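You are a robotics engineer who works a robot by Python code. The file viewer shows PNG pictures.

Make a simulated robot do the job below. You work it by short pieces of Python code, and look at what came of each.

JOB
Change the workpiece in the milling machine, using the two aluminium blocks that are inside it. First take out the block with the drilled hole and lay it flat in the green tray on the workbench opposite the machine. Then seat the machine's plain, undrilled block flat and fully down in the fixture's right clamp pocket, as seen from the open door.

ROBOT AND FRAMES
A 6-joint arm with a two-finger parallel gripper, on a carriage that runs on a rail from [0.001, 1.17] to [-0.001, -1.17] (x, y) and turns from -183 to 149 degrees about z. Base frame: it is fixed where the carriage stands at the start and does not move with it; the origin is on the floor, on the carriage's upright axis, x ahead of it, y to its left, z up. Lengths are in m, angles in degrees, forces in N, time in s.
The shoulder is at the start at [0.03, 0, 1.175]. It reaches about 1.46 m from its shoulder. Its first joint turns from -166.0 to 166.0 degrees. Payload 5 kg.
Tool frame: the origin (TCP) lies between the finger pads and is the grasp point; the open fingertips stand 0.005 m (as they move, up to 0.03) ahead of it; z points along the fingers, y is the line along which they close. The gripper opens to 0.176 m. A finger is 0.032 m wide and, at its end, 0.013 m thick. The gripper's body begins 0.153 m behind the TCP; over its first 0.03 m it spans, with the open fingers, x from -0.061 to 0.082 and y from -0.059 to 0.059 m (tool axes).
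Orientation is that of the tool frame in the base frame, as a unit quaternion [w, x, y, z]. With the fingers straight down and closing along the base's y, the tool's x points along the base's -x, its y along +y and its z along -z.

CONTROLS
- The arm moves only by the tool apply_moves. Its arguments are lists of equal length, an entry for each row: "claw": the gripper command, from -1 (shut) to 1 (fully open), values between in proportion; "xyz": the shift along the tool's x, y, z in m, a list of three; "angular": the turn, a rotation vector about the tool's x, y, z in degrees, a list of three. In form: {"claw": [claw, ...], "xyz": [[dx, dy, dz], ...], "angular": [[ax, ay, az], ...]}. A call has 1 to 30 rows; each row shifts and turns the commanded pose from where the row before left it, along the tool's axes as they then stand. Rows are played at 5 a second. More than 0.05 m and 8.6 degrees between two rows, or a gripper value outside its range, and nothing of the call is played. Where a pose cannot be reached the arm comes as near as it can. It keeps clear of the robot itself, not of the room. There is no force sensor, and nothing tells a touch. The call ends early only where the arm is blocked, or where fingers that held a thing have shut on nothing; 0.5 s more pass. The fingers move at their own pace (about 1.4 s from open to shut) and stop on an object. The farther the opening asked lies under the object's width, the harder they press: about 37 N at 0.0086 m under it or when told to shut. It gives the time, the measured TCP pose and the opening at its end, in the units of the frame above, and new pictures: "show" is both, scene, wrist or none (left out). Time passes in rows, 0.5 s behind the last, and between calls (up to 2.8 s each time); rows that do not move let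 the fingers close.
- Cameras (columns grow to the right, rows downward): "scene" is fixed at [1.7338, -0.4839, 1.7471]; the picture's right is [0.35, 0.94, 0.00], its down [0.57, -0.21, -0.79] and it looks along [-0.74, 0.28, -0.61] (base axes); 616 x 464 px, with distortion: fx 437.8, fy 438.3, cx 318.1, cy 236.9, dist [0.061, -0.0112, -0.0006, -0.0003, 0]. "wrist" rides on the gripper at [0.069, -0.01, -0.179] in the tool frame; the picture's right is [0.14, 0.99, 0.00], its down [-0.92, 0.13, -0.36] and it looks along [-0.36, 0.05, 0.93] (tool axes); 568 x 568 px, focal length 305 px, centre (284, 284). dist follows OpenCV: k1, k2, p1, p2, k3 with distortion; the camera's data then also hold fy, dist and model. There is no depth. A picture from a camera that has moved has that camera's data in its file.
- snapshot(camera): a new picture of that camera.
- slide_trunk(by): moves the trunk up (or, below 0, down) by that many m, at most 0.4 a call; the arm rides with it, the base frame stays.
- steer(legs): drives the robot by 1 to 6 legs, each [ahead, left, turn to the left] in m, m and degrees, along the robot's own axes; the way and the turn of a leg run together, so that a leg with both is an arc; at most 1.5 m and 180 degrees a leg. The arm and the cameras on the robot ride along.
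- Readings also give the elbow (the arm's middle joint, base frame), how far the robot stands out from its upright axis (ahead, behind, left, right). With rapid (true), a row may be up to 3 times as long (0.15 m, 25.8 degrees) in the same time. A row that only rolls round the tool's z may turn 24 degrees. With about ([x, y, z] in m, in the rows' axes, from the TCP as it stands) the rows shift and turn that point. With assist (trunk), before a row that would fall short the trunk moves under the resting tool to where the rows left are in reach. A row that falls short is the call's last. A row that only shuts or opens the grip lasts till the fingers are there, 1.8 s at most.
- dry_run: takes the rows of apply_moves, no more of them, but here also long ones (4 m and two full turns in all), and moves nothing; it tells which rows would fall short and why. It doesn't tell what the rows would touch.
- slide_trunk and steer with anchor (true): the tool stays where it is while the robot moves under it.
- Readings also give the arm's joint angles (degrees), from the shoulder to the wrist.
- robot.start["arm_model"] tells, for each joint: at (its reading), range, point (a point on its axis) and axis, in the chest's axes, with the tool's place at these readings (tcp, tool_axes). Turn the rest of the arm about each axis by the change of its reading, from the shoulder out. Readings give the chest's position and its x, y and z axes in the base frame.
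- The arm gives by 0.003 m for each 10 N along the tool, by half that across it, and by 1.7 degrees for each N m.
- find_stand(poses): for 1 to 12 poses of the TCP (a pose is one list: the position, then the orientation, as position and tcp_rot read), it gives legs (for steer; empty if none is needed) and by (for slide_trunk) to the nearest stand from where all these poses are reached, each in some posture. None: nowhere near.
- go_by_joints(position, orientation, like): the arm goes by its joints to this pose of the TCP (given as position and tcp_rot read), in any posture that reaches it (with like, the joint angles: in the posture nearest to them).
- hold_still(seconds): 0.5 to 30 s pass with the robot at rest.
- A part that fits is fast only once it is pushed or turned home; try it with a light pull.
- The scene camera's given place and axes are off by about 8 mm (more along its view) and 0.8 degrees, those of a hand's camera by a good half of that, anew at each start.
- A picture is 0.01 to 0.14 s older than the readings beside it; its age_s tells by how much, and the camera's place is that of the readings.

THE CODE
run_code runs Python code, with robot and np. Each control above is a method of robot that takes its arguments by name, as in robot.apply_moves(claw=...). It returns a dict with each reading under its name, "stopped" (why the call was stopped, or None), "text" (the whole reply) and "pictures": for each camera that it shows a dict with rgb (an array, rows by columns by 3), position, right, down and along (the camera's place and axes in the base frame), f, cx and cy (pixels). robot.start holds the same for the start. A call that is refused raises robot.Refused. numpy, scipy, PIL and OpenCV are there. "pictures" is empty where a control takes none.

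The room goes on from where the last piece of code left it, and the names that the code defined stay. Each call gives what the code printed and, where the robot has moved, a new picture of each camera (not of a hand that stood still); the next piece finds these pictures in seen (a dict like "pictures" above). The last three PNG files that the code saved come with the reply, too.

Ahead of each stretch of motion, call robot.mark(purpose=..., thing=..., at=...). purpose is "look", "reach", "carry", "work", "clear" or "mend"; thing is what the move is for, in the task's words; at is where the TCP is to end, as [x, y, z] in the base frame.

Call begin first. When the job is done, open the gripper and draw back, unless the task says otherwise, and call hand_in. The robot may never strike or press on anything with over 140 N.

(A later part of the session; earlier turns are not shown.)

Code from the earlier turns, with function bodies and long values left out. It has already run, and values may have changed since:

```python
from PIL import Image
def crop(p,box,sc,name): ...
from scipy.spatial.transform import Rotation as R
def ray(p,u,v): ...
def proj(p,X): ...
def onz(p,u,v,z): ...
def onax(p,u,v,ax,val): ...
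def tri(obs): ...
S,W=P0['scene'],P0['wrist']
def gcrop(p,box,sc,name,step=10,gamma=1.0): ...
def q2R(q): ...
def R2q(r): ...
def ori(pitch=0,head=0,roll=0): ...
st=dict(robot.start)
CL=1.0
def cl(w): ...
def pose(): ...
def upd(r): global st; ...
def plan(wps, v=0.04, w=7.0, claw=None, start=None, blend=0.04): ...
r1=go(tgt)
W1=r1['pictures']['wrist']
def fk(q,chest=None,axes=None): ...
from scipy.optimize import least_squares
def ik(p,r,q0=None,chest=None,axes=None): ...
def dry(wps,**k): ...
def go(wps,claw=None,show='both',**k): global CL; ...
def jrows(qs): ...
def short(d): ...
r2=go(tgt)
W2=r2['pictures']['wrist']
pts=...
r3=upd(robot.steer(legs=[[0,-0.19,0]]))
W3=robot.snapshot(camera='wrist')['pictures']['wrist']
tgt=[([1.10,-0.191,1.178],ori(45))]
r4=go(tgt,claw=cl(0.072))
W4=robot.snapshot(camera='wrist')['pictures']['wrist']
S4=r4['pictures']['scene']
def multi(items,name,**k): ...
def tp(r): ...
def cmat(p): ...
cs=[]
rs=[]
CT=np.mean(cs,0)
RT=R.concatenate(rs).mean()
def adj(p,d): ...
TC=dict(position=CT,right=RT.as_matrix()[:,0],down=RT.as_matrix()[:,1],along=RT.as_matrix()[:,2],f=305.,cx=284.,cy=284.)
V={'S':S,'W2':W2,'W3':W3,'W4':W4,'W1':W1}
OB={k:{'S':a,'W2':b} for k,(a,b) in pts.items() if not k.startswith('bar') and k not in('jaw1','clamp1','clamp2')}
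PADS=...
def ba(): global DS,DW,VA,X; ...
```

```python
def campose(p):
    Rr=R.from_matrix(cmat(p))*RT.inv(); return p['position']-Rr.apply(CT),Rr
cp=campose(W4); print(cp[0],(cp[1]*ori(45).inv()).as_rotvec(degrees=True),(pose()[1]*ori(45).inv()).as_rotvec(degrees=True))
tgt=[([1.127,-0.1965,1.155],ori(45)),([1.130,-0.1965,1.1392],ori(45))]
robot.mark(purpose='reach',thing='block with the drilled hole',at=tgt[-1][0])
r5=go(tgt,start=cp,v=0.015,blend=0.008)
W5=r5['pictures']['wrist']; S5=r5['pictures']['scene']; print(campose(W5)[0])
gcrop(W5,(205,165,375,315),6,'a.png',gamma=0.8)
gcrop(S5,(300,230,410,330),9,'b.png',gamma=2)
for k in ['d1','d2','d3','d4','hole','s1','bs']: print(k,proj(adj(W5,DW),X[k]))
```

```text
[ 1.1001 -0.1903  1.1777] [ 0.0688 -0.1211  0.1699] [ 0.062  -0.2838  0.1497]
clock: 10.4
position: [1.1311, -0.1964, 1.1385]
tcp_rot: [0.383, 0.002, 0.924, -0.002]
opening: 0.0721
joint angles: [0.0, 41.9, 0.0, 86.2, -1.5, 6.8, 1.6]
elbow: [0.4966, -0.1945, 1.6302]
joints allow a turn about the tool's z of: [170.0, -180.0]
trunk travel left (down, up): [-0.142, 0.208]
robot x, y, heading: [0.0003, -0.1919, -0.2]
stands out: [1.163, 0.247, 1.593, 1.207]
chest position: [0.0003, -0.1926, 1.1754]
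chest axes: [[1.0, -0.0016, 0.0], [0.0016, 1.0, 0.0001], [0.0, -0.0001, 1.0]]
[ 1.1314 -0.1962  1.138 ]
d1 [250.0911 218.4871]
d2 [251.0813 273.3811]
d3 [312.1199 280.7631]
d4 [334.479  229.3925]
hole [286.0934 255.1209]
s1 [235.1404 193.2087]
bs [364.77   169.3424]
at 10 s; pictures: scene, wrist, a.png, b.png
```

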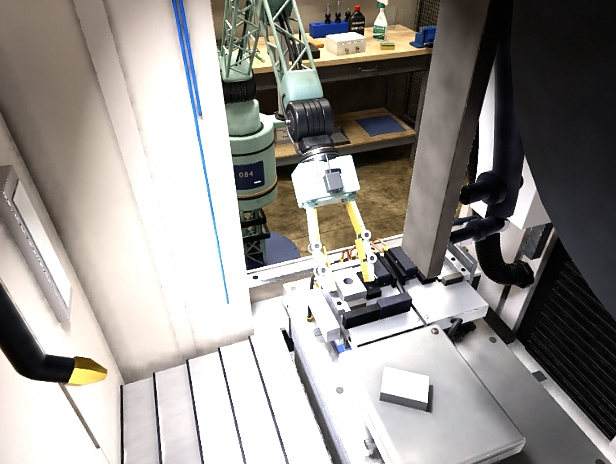

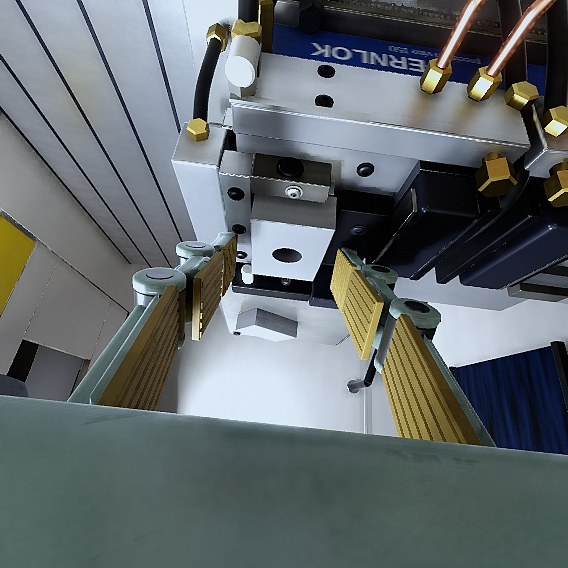

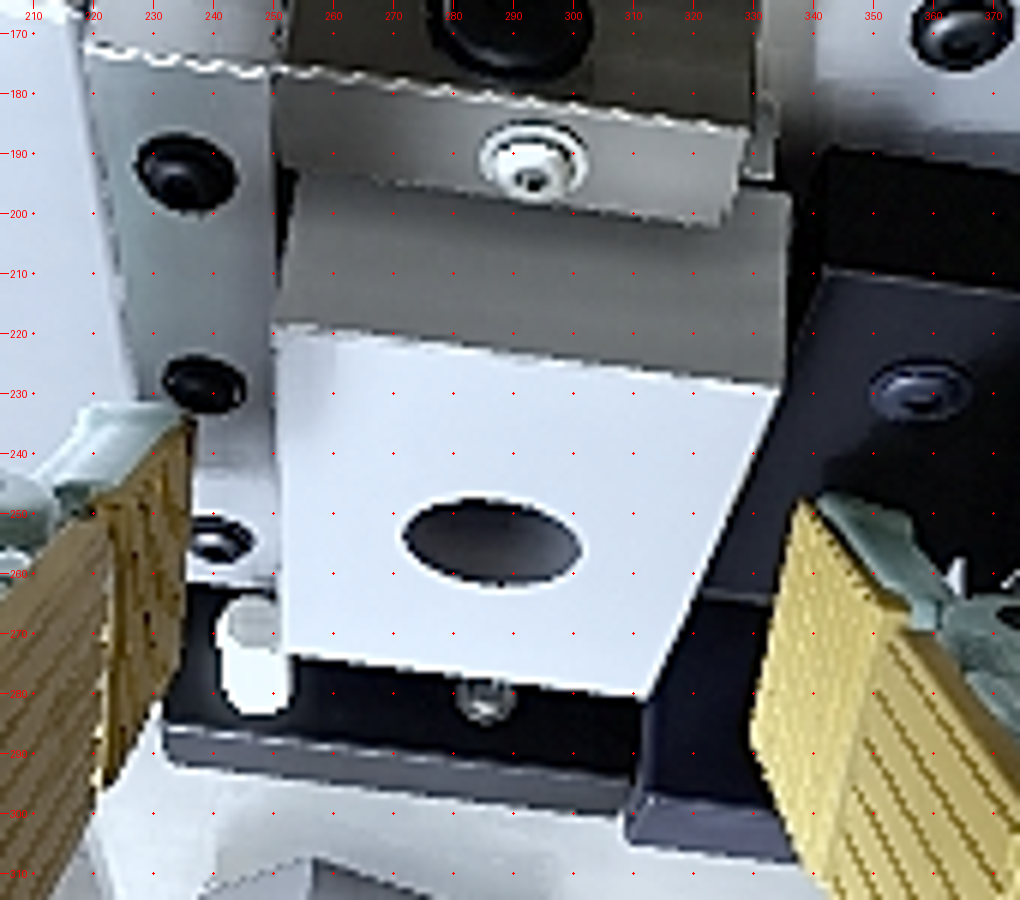

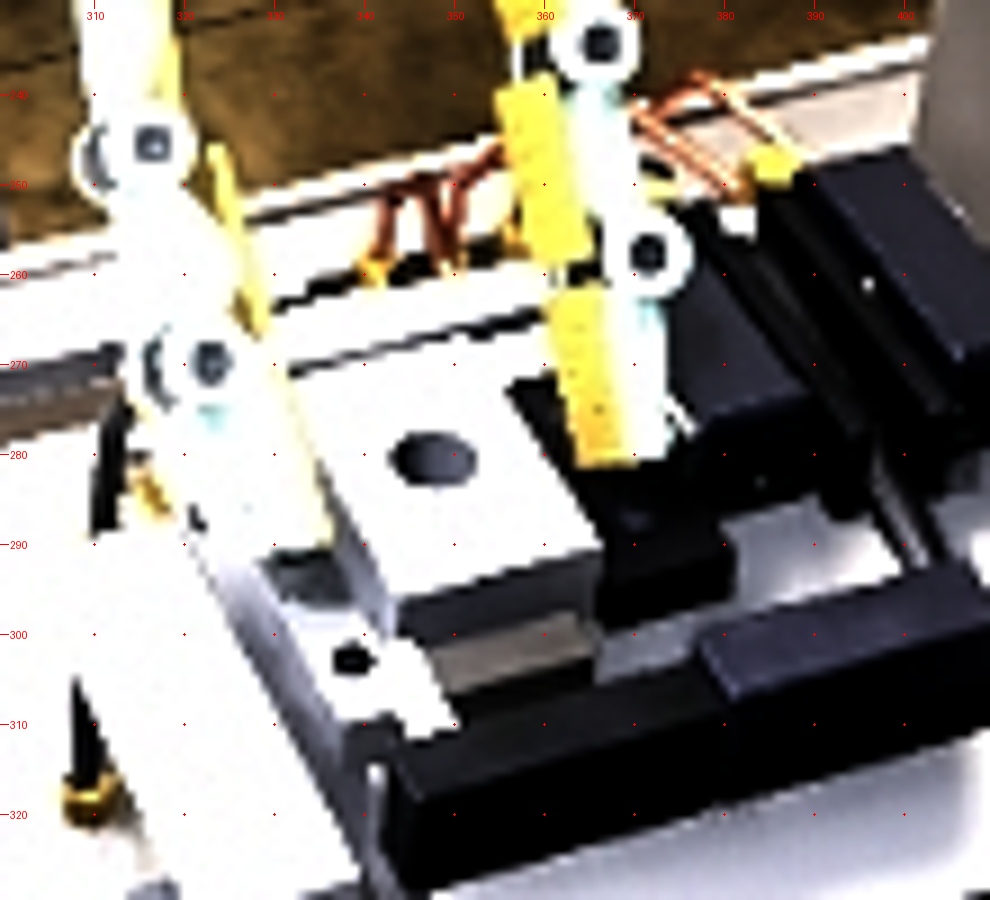

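```python
def grip(c,show='both'):
    global CL
    r=upd(robot.apply_moves(claw=[c],xyz=[[0,0,0]],angular=[[0,0,0]],show=show)); CL=c; return r
robot.mark(purpose='reach',thing='block with the drilled hole',at=[1.131,-0.1965,1.1385])
r6=grip(-1)
W6=r6['pictures']['wrist']; S6=r6['pictures']['scene']
gcrop(W6,(205,165,375,315),6,'a.png',gamma=0.8)
```

```text
clock: 11.6
position: [1.1311, -0.1965, 1.1388]
tcp_rot: [0.383, 0.002, 0.924, -0.002]
opening: 0.05
joint angles: [0.0, 41.9, 0.0, 86.2, -1.5, 6.8, 1.6]
elbow: [0.4966, -0.1945, 1.6302]
joints allow a turn about the tool's z of: [170.0, -180.0]
trunk travel left (down, up): [-0.142, 0.208]
robot x, y, heading: [0.0003, -0.1919, -0.2]
stands out: [1.164, 0.247, 1.593, 1.207]
chest position: [0.0003, -0.1926, 1.1754]
chest axes: [[1.0, -0.0016, 0.0], [0.0016, 1.0, 0.0], [0.0, 0.0, 1.0]]
at 12 s; pictures: scene, wrist, a.png
```

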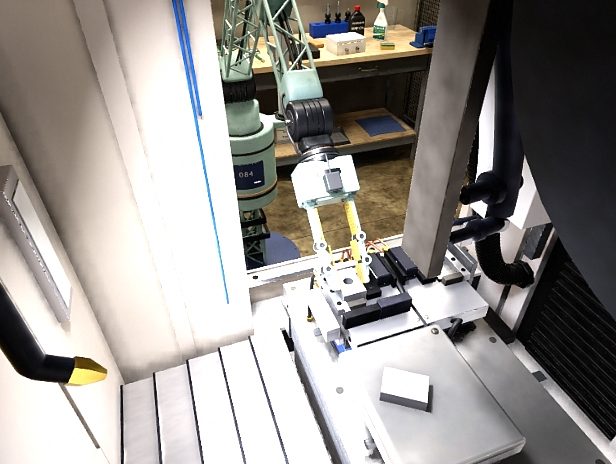

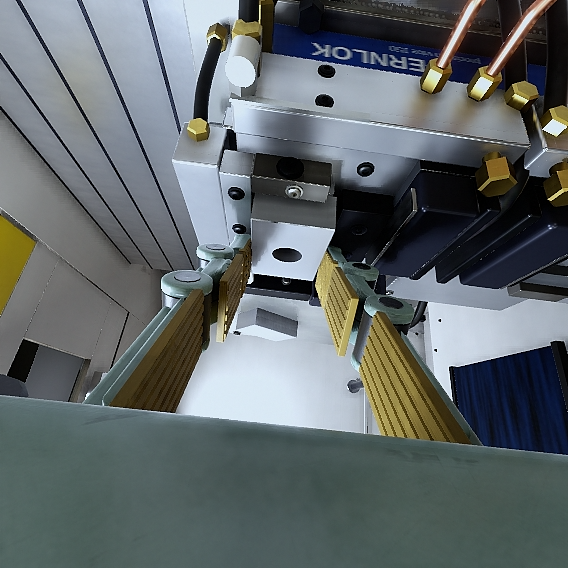

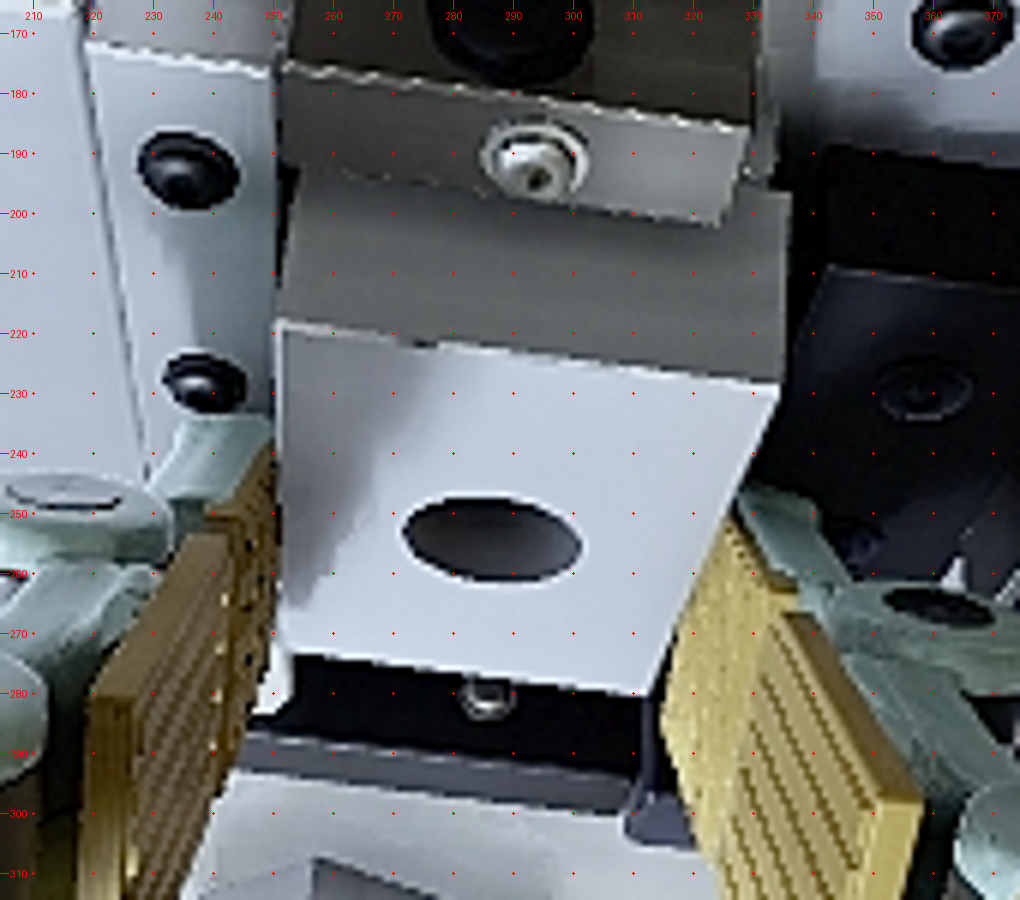

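```python
p,r=pose(); PG,RG=p.copy(),r
tgt=[(p+[0,0,0.04],r),(p+[-0.005,0,0.085],r)]
robot.mark(purpose='carry',thing='block with the drilled hole',at=tgt[-1][0].tolist())
r7=go(tgt,v=0.018,blend=0.008)
W7=r7['pictures']['wrist']; S7=r7['pictures']['scene']
gcrop(W7,(215,60,385,290),5,'a.png',gamma=0.8)
gcrop(S7,(305,250,395,330),11,'b.png',gamma=1.3)
```

```text
clock: 13.3
position: [1.1271, -0.1975, 1.2236]
tcp_rot: [0.382, 0.003, 0.924, -0.002]
opening: 0.05
joint angles: [0.1, 37.8, 0.0, 82.8, -0.5, 14.4, 0.5]
elbow: [0.4655, -0.1913, 1.6623]
joints allow a turn about the tool's z of: [170.0, -170.0]
trunk travel left (down, up): [-0.142, 0.208]
robot x, y, heading: [0.0003, -0.1919, -0.2]
stands out: [1.16, 0.247, 1.593, 1.207]
chest position: [0.0005, -0.1925, 1.1754]
chest axes: [[1.0, -0.0016, -0.0002], [0.0016, 1.0, 0.0], [0.0002, 0.0, 1.0]]
at 13 s; pictures: scene, wrist, a.png, b.png
```

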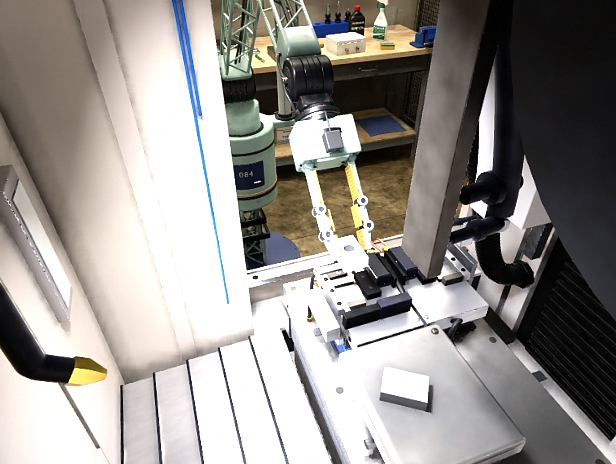

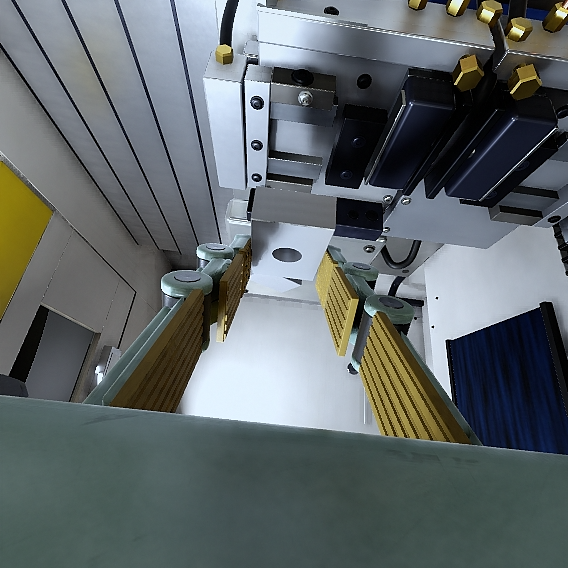

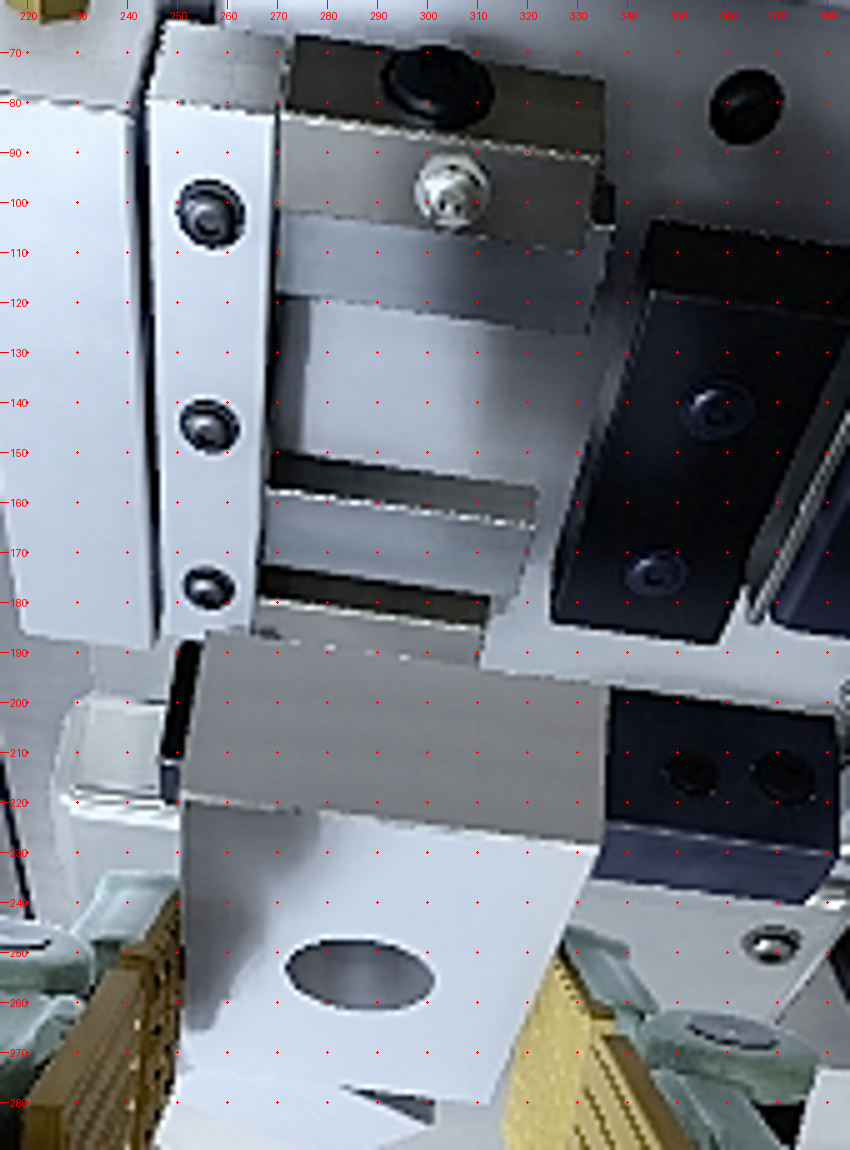

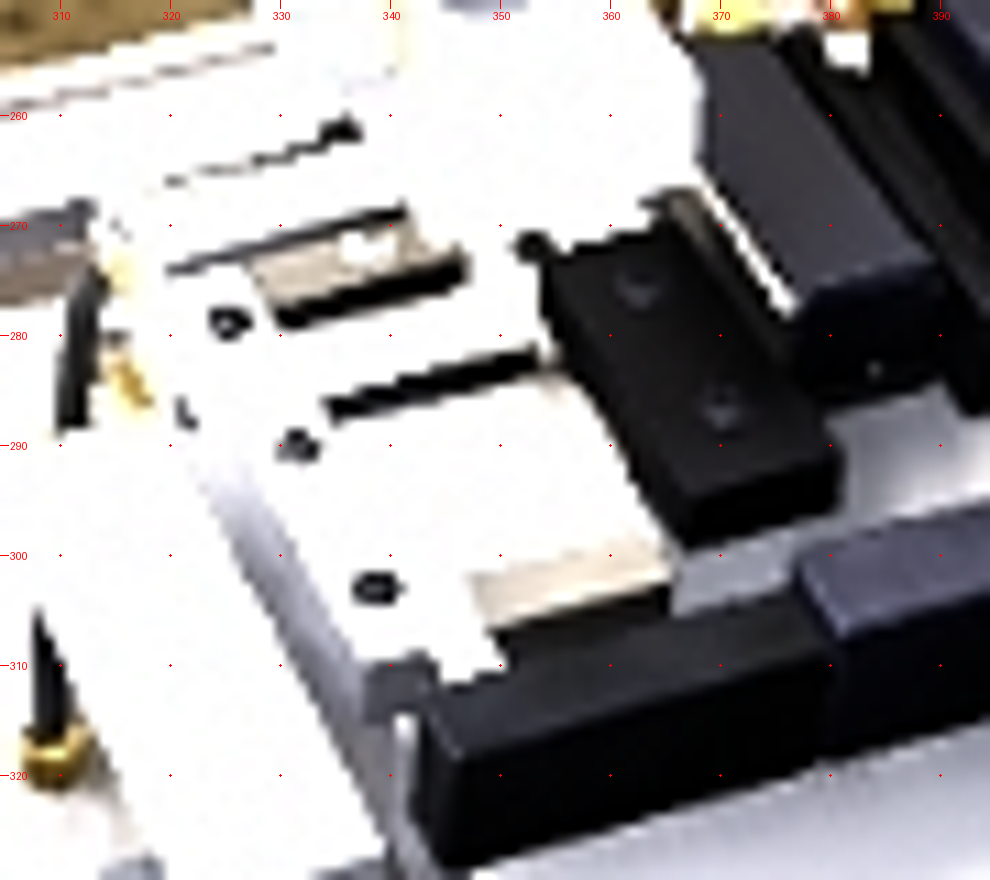

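```python
p,r=pose()
robot.mark(purpose='carry',thing='block with the drilled hole',at=[0.70,-0.194,1.335])
r8=go([([0.70,-0.194,1.335],r)],v=0.045)
if r8['stopped'] is None and abs(r8['opening']-0.05)<0.003 and r8['position'][0]<0.71:
    robot.mark(purpose='carry',thing='block with the drilled hole',at=[-0.594,0.18,1.335])
    r9=upd(robot.steer(legs=[[0,0,148]]))
    S9=r9['pictures']['scene']; W9=robot.snapshot(camera='wrist')['pictures']['wrist']
    gcrop(W9,(0,0,568,568),2,'a.png',step=50)
```

```text
clock: 15.9
position: [0.699, -0.1941, 1.3335]
tcp_rot: [0.383, 0.002, 0.924, -0.001]
opening: 0.05
joint angles: [0.0, -0.8, 0.0, 129.0, -1.7, 6.7, 1.8]
elbow: [0.0637, -0.1924, 1.826]
joints allow a turn about the tool's z of: [180.0, -180.0]
trunk travel left (down, up): [-0.142, 0.208]
robot x, y, heading: [0.0003, -0.1919, -0.2]
stands out: [0.732, 0.247, 1.593, 1.207]
chest position: [0.0006, -0.1926, 1.1754]
chest axes: [[1.0, -0.0016, -0.0003], [0.0016, 1.0, 0.0], [0.0003, 0.0, 1.0]]
clock: 22.1
position: [-0.5691, 0.2154, 1.3352]
tcp_rot: [-0.12, 0.88, -0.28, -0.364]
opening: 0.05
joint angles: [0.0, -0.7, 0.0, 128.9, -2.7, 6.9, 2.5]
elbow: [-0.054, -0.1558, 1.8229]
trunk travel left (down, up): [-0.142, 0.208]
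robot x, y, heading: [-0.0021, -0.1942, 144.6]
stands out: [1.031, 0.809, 1.064, 1.376]
chest position: [-0.001, -0.1918, 1.1746]
chest axes: [[-0.8152, 0.5792, -0.0001], [-0.5792, -0.8152, 0.0], [-0.0001, 0.0001, 1.0]]
at 22 s; pictures: scene, wrist, a.png
```

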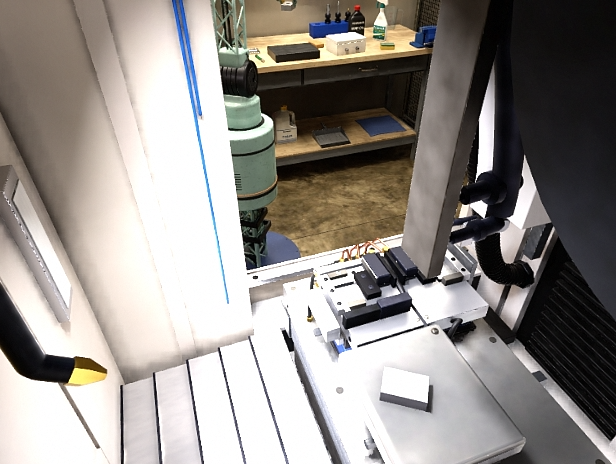

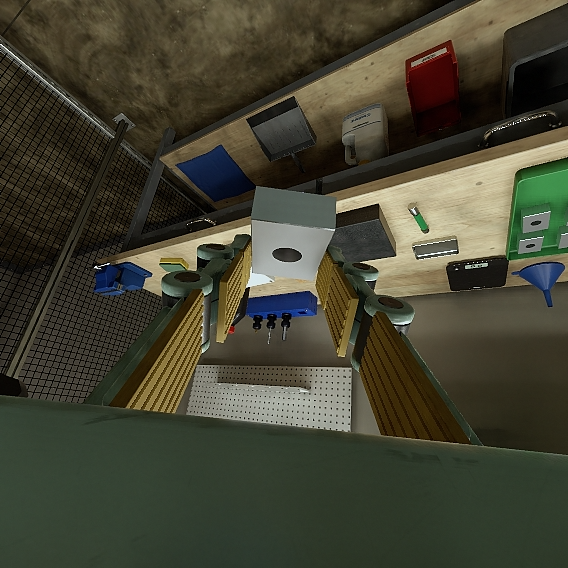

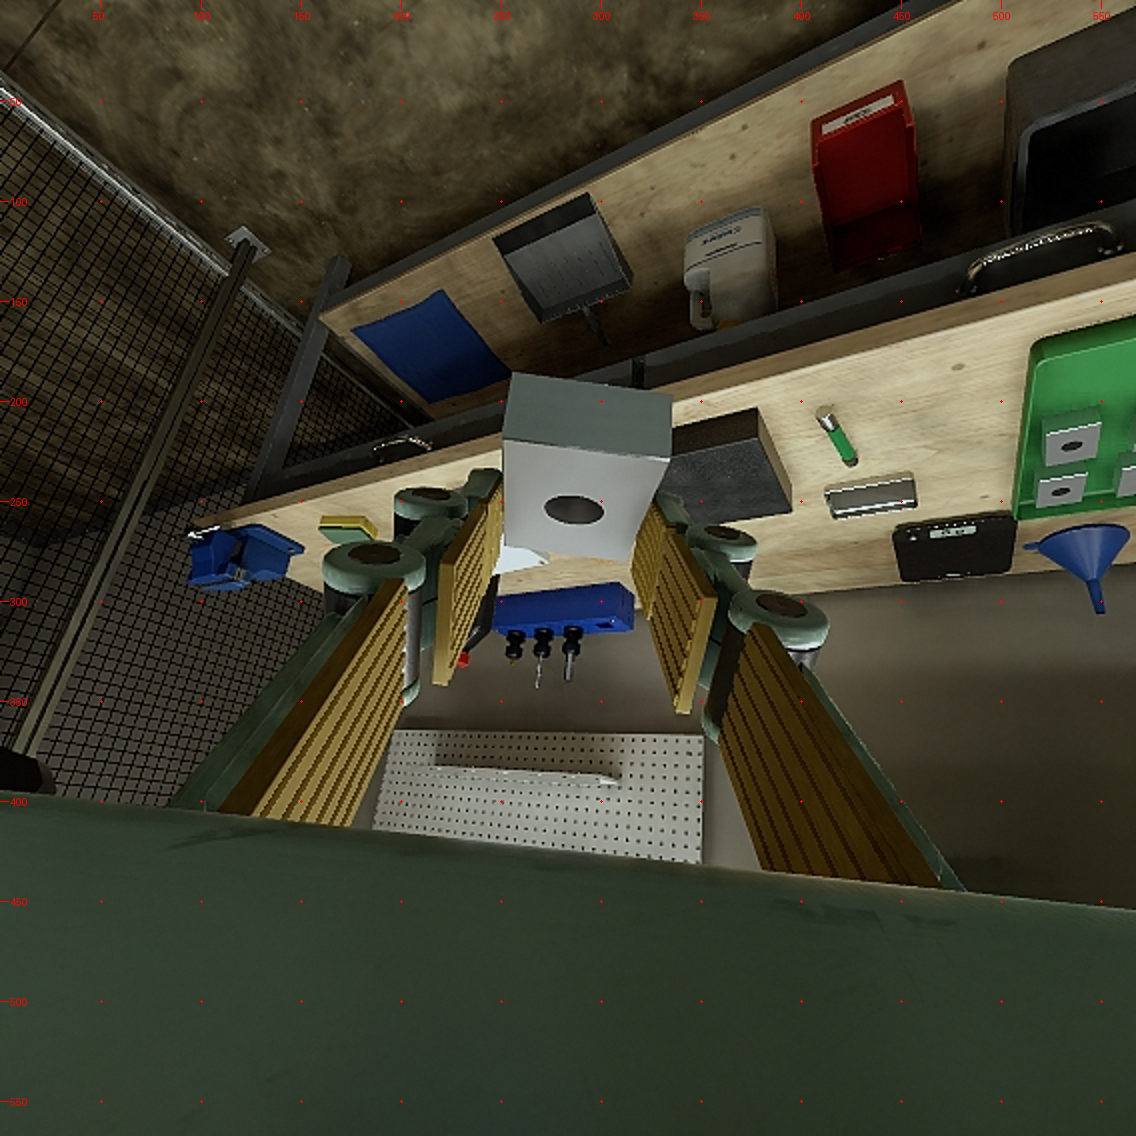

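```python
A9=adj(W9,DW); AS=adj(S9,DS)
gcrop(S9,(235,30,335,80),10,'a.png'); gcrop(W9,(360,140,568,310),5,'b.png')
print('pen tip',tri([(AS,262.5,60.7),(A9,411,206)]))
print('pen end',tri([(AS,255.5,55.5),(A9,425,229)]))
print('granite',tri([(AS,267,46),(A9,395,252)]))
for z in [0.88,0.9,0.92]:
    print(z,[onz(A9,*uv,z) for uv in [(515,171),(506,259),(567,158),(535,222),(529,245)]])
print(campose(W9)[0],pose()[0])
```

```text
pen tip (array([-1.0755,  0.1931,  0.9177]), [array([1.3, 0.3]), array([3.6, 0.4])])
pen end (array([-1.1851,  0.176 ,  0.9201]), [array([1.3, 0.5]), array([3.4, 0.8])])
granite (array([-1.1919,  0.2573,  0.9701]), [array([1.2, 0.2]), array([2.9, 0.4])])
0.88 [array([-1.0809, -0.0104,  0.88  ]), array([-1.4985, -0.0163,  0.88  ]), array([-1.0796, -0.0952,  0.88  ]), array([-1.3036, -0.0685,  0.88  ]), array([-1.4261, -0.0678,  0.88  ])]
0.9 [array([-1.0563, -0.0055,  0.9   ]), array([-1.4583, -0.0112,  0.9   ]), array([-1.0551, -0.0872,  0.9   ]), array([-1.2707, -0.0615,  0.9   ]), array([-1.3886, -0.0608,  0.9   ])]
0.92 [array([-1.0316, -0.0007,  0.92  ]), array([-1.4181, -0.0061,  0.92  ]), array([-1.0305, -0.0791,  0.92  ]), array([-1.2377, -0.0544,  0.92  ]), array([-1.3511, -0.0538,  0.92  ])]
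[-0.5696  0.2163  1.3338] [-0.5691  0.2154  1.3352]
at 22 s; pictures: a.png, b.png
```

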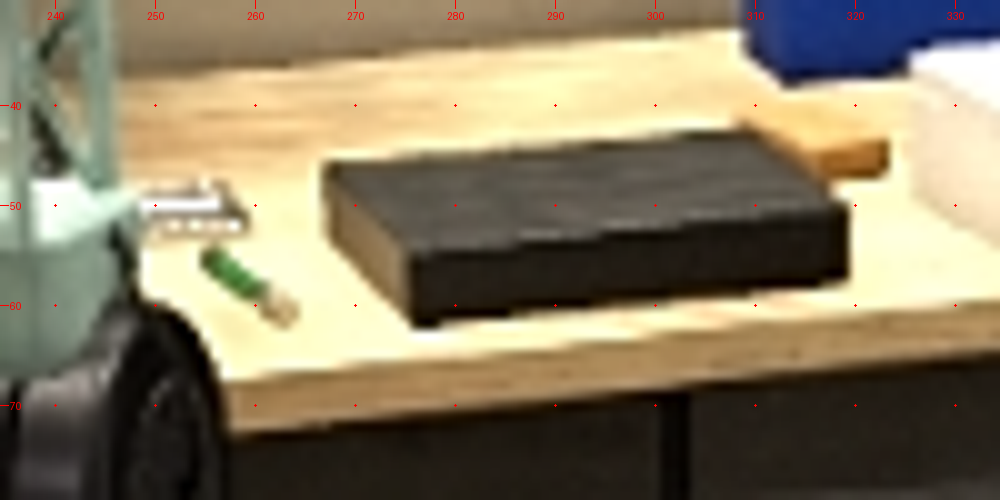

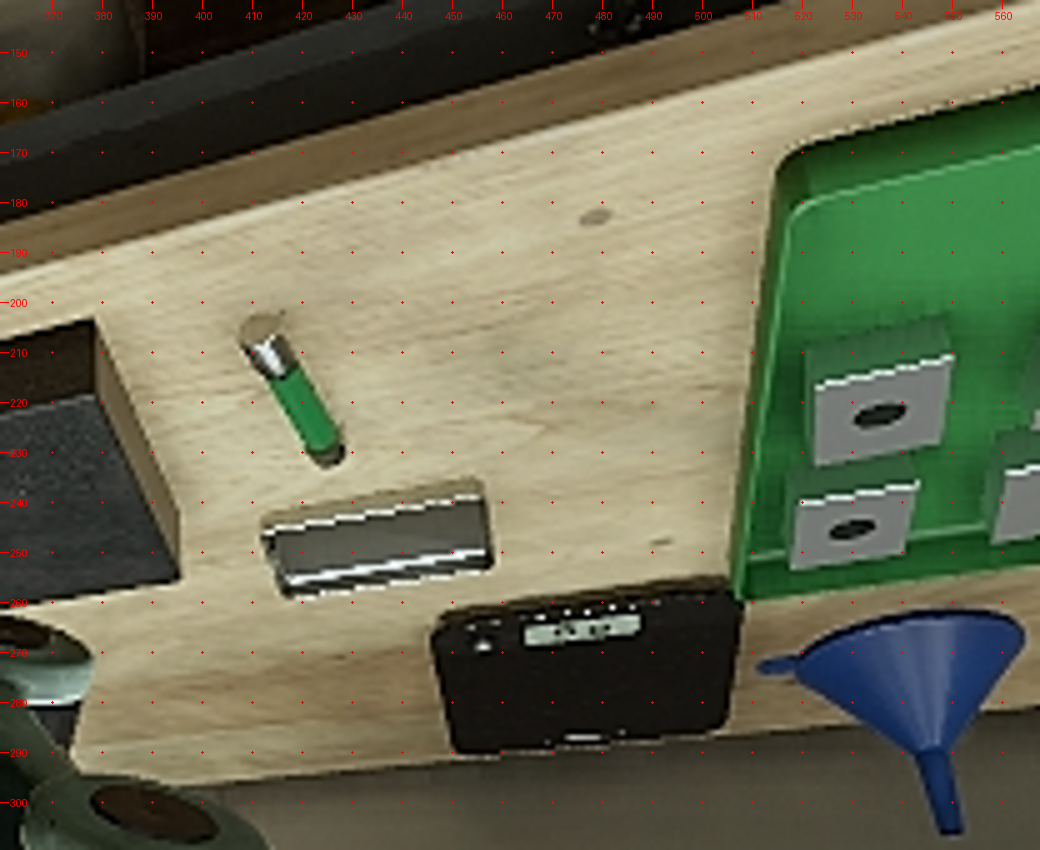

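```python
HT=176.4
pf=np.array([-1.05,-0.126,1.10]); qf,e=ik(pf,ori(45,HT),[-32,38,0,95,0,4,0]); print(qf,e)
qs=[[-4,14,0,114,0,7,0],[-18,27,0,103,0,5,0]]
tgt=[fk(q)[:2] for q in qs]+[(pf,ori(43,HT))]
for p,r in tgt: print(p)
robot.mark(purpose='carry',thing='block with the drilled hole',at=pf.tolist())
r10=go(tgt,v=0.045,blend=0.08)
W10=r10['pictures']['wrist']; gcrop(W10,(0,0,568,568),2,'a.png',step=50)
```

```text
[-32.9487  38.6532   0.      99.1299  16.412   -2.904  -15.5737] 9.587792654493572e-10
[-0.7379  0.2603  1.3042]
[-0.9413  0.1124  1.2294]
[-1.05  -0.126  1.1  ]
clock: 26.3
position: [-1.0494, -0.1267, 1.0979]
tcp_rot: [-0.008, 0.93, -0.028, -0.365]
opening: 0.05
joint angles: [-32.9, 38.9, 0.0, 97.4, -26.5, 0.9, 27.3]
elbow: [-0.4663, -0.1526, 1.648]
joints allow a turn about the tool's z of: [180.0, -310.0]
trunk travel left (down, up): [-0.142, 0.208]
robot x, y, heading: [-0.0021, -0.1941, 144.6]
stands out: [1.031, 0.809, 1.063, 1.376]
chest position: [-0.0009, -0.1918, 1.1746]
chest axes: [[-0.815, 0.5795, 0.0], [-0.5795, -0.815, -0.0001], [0.0, -0.0001, 1.0]]
at 26 s; pictures: scene, wrist, a.png
```

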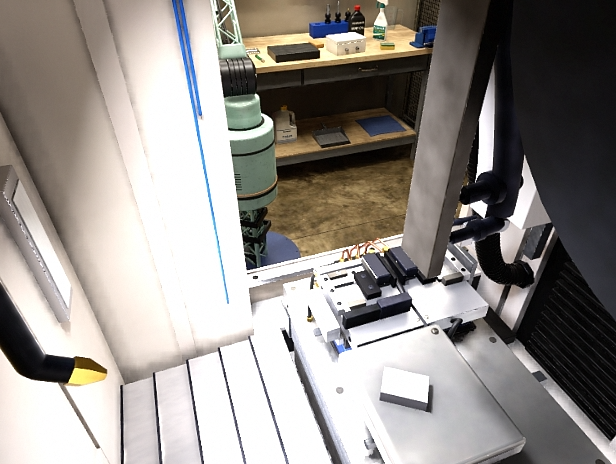

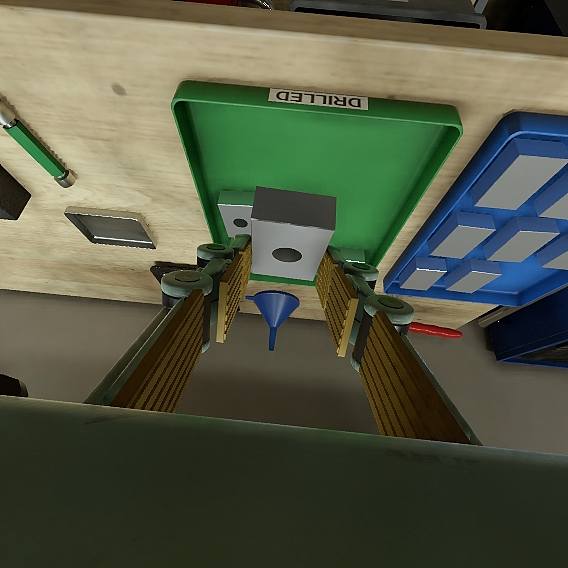

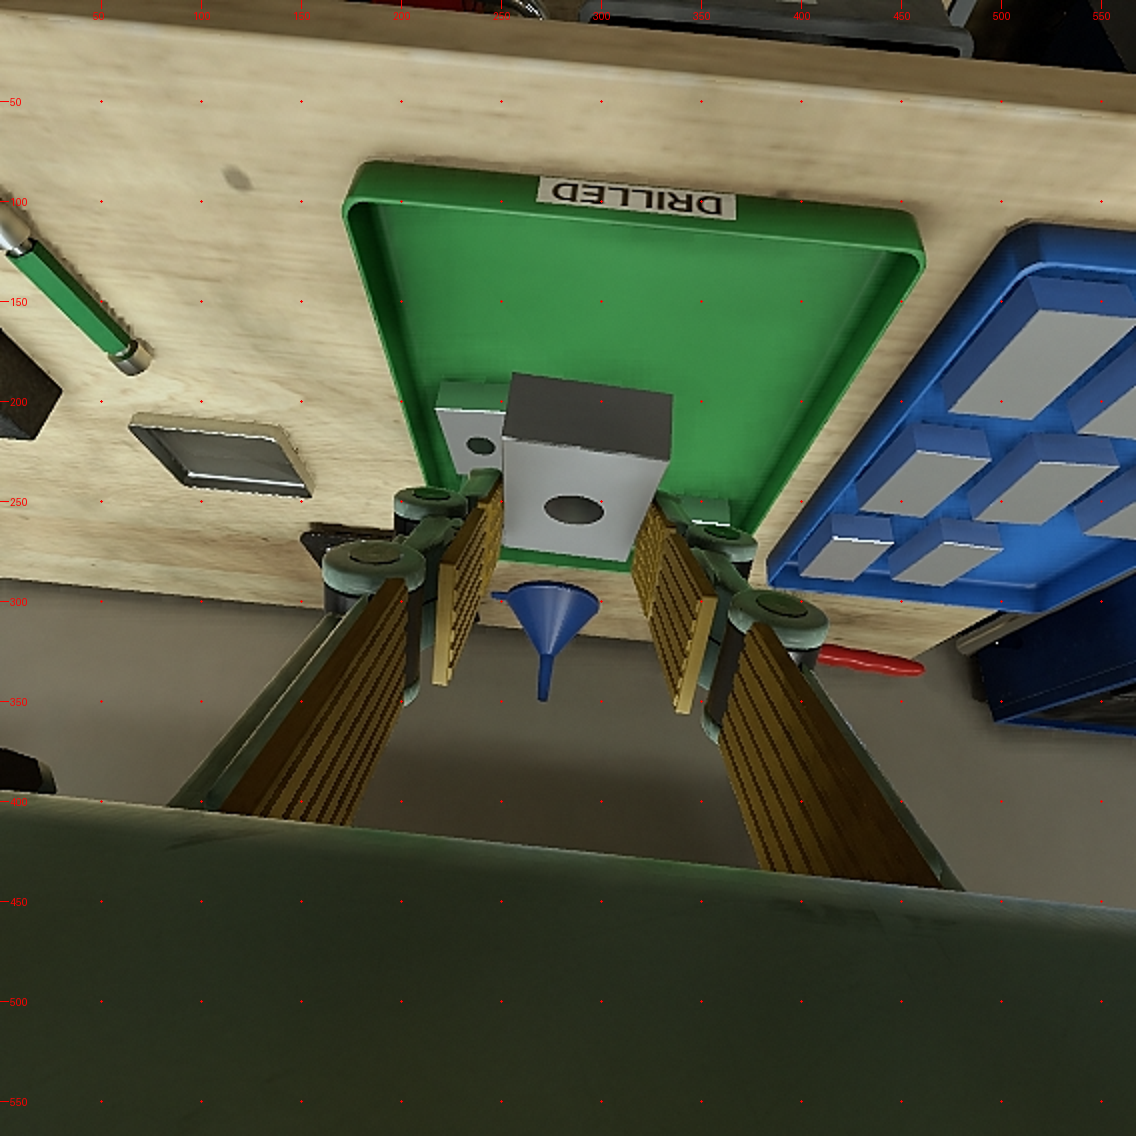

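```python
A10=adj(W10,DW)
multi([(W10,(205,180,265,245),9),(W9,(510,195,568,260),9)],'a.png')
print('knot',tri([(A9,478.5,183),(A10,118.7,89)]))
print('hole',tri([(A9,535.5,222.3),(A10,240.3,222.7)]))
print('corner',tri([(A9,522.3,216.8),(A10,217.5,203.7)]))
print('corner2',tri([(A9,522.2,232.7),(A10,228,236.5)]))
print('rim',tri([(A9,518.5,183),(A10,173,100.5)]))
print(campose(W10)[0],pose()[0])
for uv in [(172,102),(461,131),(212,242),(377,265)]: print(onz(A10,*uv,0.935))
print(onz(A9,566,222,0.935))
```

```text
knot (array([-1.0753,  0.0584,  0.8938]), [array([-0.1,  0.2]), array([ 0.2, -0.5])])
hole (array([-1.2384, -0.0548,  0.9225]), [array([-0.1,  0.6]), array([ 0.3, -1.1])])
corner (array([-1.204 , -0.0265,  0.9211]), [array([-0.1,  0.3]), array([ 0.2, -0.6])])
corner2 (array([-1.2762, -0.0321,  0.9234]), [array([-0.1,  0.6]), array([ 0.2, -1. ])])
rim (array([-1.0608, -0.0082,  0.927 ]), [array([ 0.4, -0.8]), array([-0.9,  1.6])])
[-1.0503 -0.1272  1.0987] [-1.0494 -0.1267  1.0979]
[-1.0549 -0.0118  0.935 ]
[-1.0557 -0.27    0.935 ]
[-1.2811 -0.008   0.935 ]
[-1.3012 -0.2726  0.935 ]
[-1.2363 -0.1084  0.935 ]
at 26 s; pictures: a.png
```

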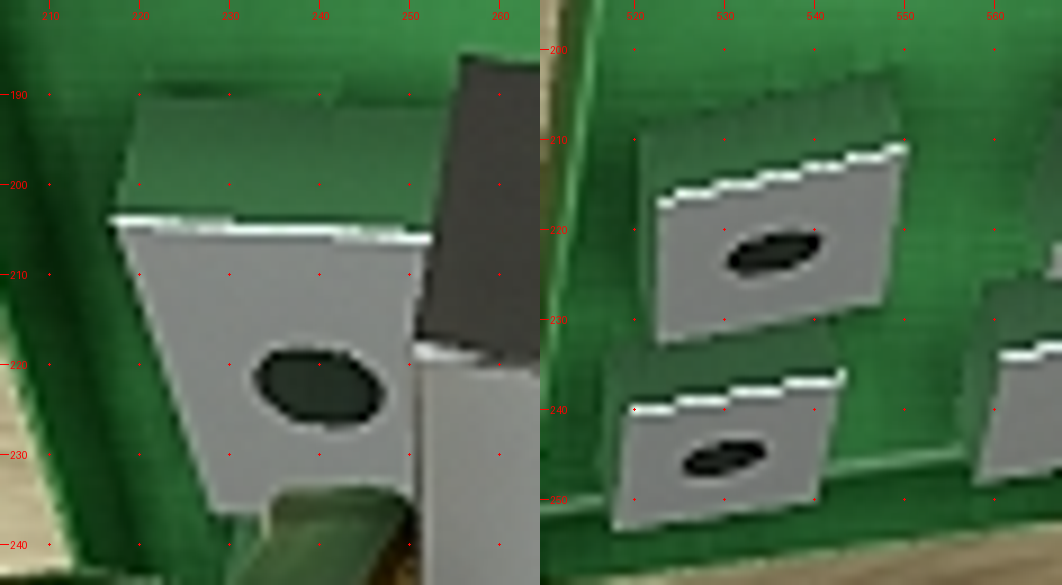

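```python
def best(p):
    a,b=campose(p); c,d=pose(); return (a+c)/2,R.concatenate([b,d]).mean()
pf=np.array([-1.126,-0.135,0.956]); sh=fk(st['joint angles'])[2][1]; HT=np.degrees(np.arctan2(*(pf-sh)[[1,0]])); print(HT,ik(pf,ori(45,HT),[-33,54,0,82,0,-2,0]))
robot.mark(purpose='carry',thing='block with the drilled hole',at=pf.tolist())
r11=go([(pf+[0.005,0,0.04],ori(45,HT)),(pf,ori(45,HT))],start=best(W10),v=0.028,blend=0.02)
W11=r11['pictures']['wrist']; A11=adj(W11,DW); gcrop(W11,(60,130,460,380),3,'a.png',step=20,gamma=0.7)
print(campose(W11)[0]); print(proj(A11,[-1.2384,-0.0548,0.9225]),proj(A11,[-1.204,-0.0265,0.9211]))
```

```text
177.9490768767307 (array([-33.3596,  52.3666,   0.    ,  89.8111,  -0.037 ,  -7.1819,
         0.0419]), np.float64(1.6522367902940373e-11))
Traceback (most recent call last):
  File "code24", line 6, in <module>
    r11=go([(pf+[0.005,0,0.04],ori(45,HT)),(pf,ori(45,HT))],start=best(W10),v=0.028,blend=0.02)
  File "code5", line 28, in go
    raise RuntimeError(d['text'])
RuntimeError: would fall short: row 5 (row 5: joint 4 at its end (1 is at the shoulder); short by 0.007 m and 1.0 degrees; another posture of the arm reaches the last pose; with assist the robot looks for a place from which the rows are in reach)
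at 26 s; pictures: scene, wrist
```

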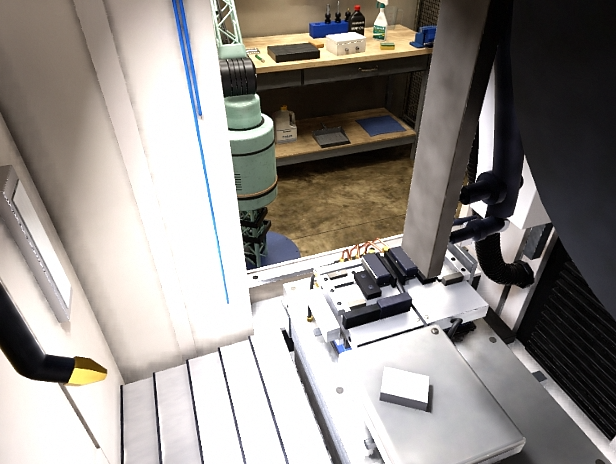

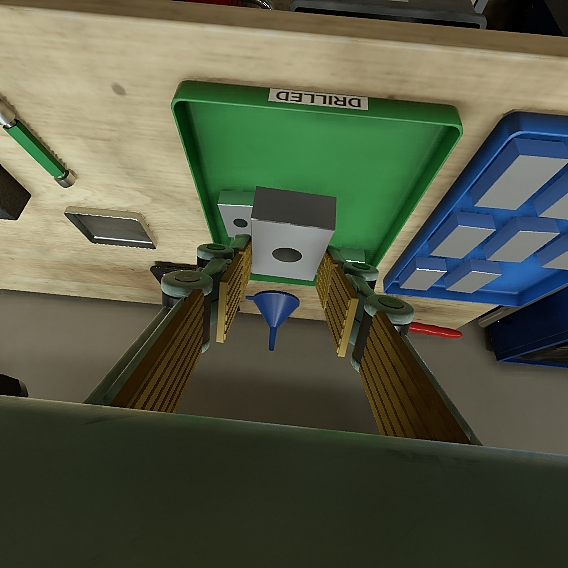

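```python
pf=np.array([-1.128,-0.135,1.094]); print(ik(pf,ori(45,HT),[-33,45,0,88,0,3,0]),ik(pf-[0,0,.012],ori(45,HT),[-33,45,0,88,0,3,0]))
robot.mark(purpose='carry',thing='block with the drilled hole',at=[-1.128,-0.135,0.955])
r11=go([(pf,ori(45,HT))],start=best(W10),v=0.03)
W11=r11['pictures']['wrist']
if r11['stopped'] is None and abs(r11['position'][0]+1.128)<0.004:
    r12=upd(robot.slide_trunk(by=-0.139))
    W12=robot.snapshot(camera='wrist')['pictures']['wrist']; A12=adj(W12,DW); A11=adj(W11,DW)
    gcrop(W12,(60,130,460,380),3,'a.png',step=20,gamma=0.7)
    print(campose(W12)[0])
    its=[]
    for A in (A11,A12):
        c=proj(A,[-1.2384,-0.0548,0.9225]); print(c,proj(A,[-1.204,-0.0265,0.9211])); c=c.astype(int); its.append((A,(c[0]-45,c[1]-45,c[0]+125,c[1]+35),6))
    gcrop(*its[0],'b.png',gamma=0.7); gcrop(*its[1],'c.png',gamma=0.7)
```

```text
(array([-33.3634,  44.3146,   0.    ,  87.2341,   0.034 ,   3.4472,
        -0.0251]), np.float64(1.2880595647961675e-10)) (array([-33.3635,  44.9581,   0.    ,  87.5743,   0.0458,   2.4635,
        -0.037 ]), np.float64(4.0538418435165084e-11))
clock: 27.6
position: [-1.1298, -0.1319, 1.0951]
tcp_rot: [-0.011, 0.923, -0.018, -0.385]
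opening: 0.05
joint angles: [-33.4, 44.4, 0.0, 87.1, -8.5, 3.2, 8.5]
elbow: [-0.5107, -0.1595, 1.6075]
joints allow a turn about the tool's z of: [170.0, -190.0]
trunk travel left (down, up): [-0.142, 0.208]
robot x, y, heading: [-0.0021, -0.1942, 144.6]
stands out: [1.031, 0.809, 1.063, 1.376]
chest position: [-0.0011, -0.1918, 1.1746]
chest axes: [[-0.8149, 0.5796, -0.0002], [-0.5796, -0.8149, -0.0001], [-0.0002, 0.0, 1.0]]
clock: 29.9
position: [-1.1285, -0.1342, 0.9585]
tcp_rot: [-0.01, 0.924, -0.017, -0.383]
opening: 0.05
joint angles: [-33.4, 44.3, 0.0, 86.9, -6.3, 3.7, 6.3]
elbow: [-0.5069, -0.1603, 1.4702]
trunk travel left (down, up): [-0.003, 0.347]
robot x, y, heading: [-0.0021, -0.1942, 144.6]
stands out: [1.031, 0.809, 1.063, 1.376]
chest position: [-0.0002, -0.1906, 1.0351]
chest axes: [[-0.815, 0.5795, -0.0001], [-0.5795, -0.815, -0.0001], [-0.0002, 0.0, 1.0]]
[-1.1304 -0.1332  0.9582]
[229.7539 174.0149] [200.4986 147.1051]
[205.7342 279.2596] [168.2225 258.9209]
at 30 s; pictures: scene, wrist, a.png, b.png, c.png
```

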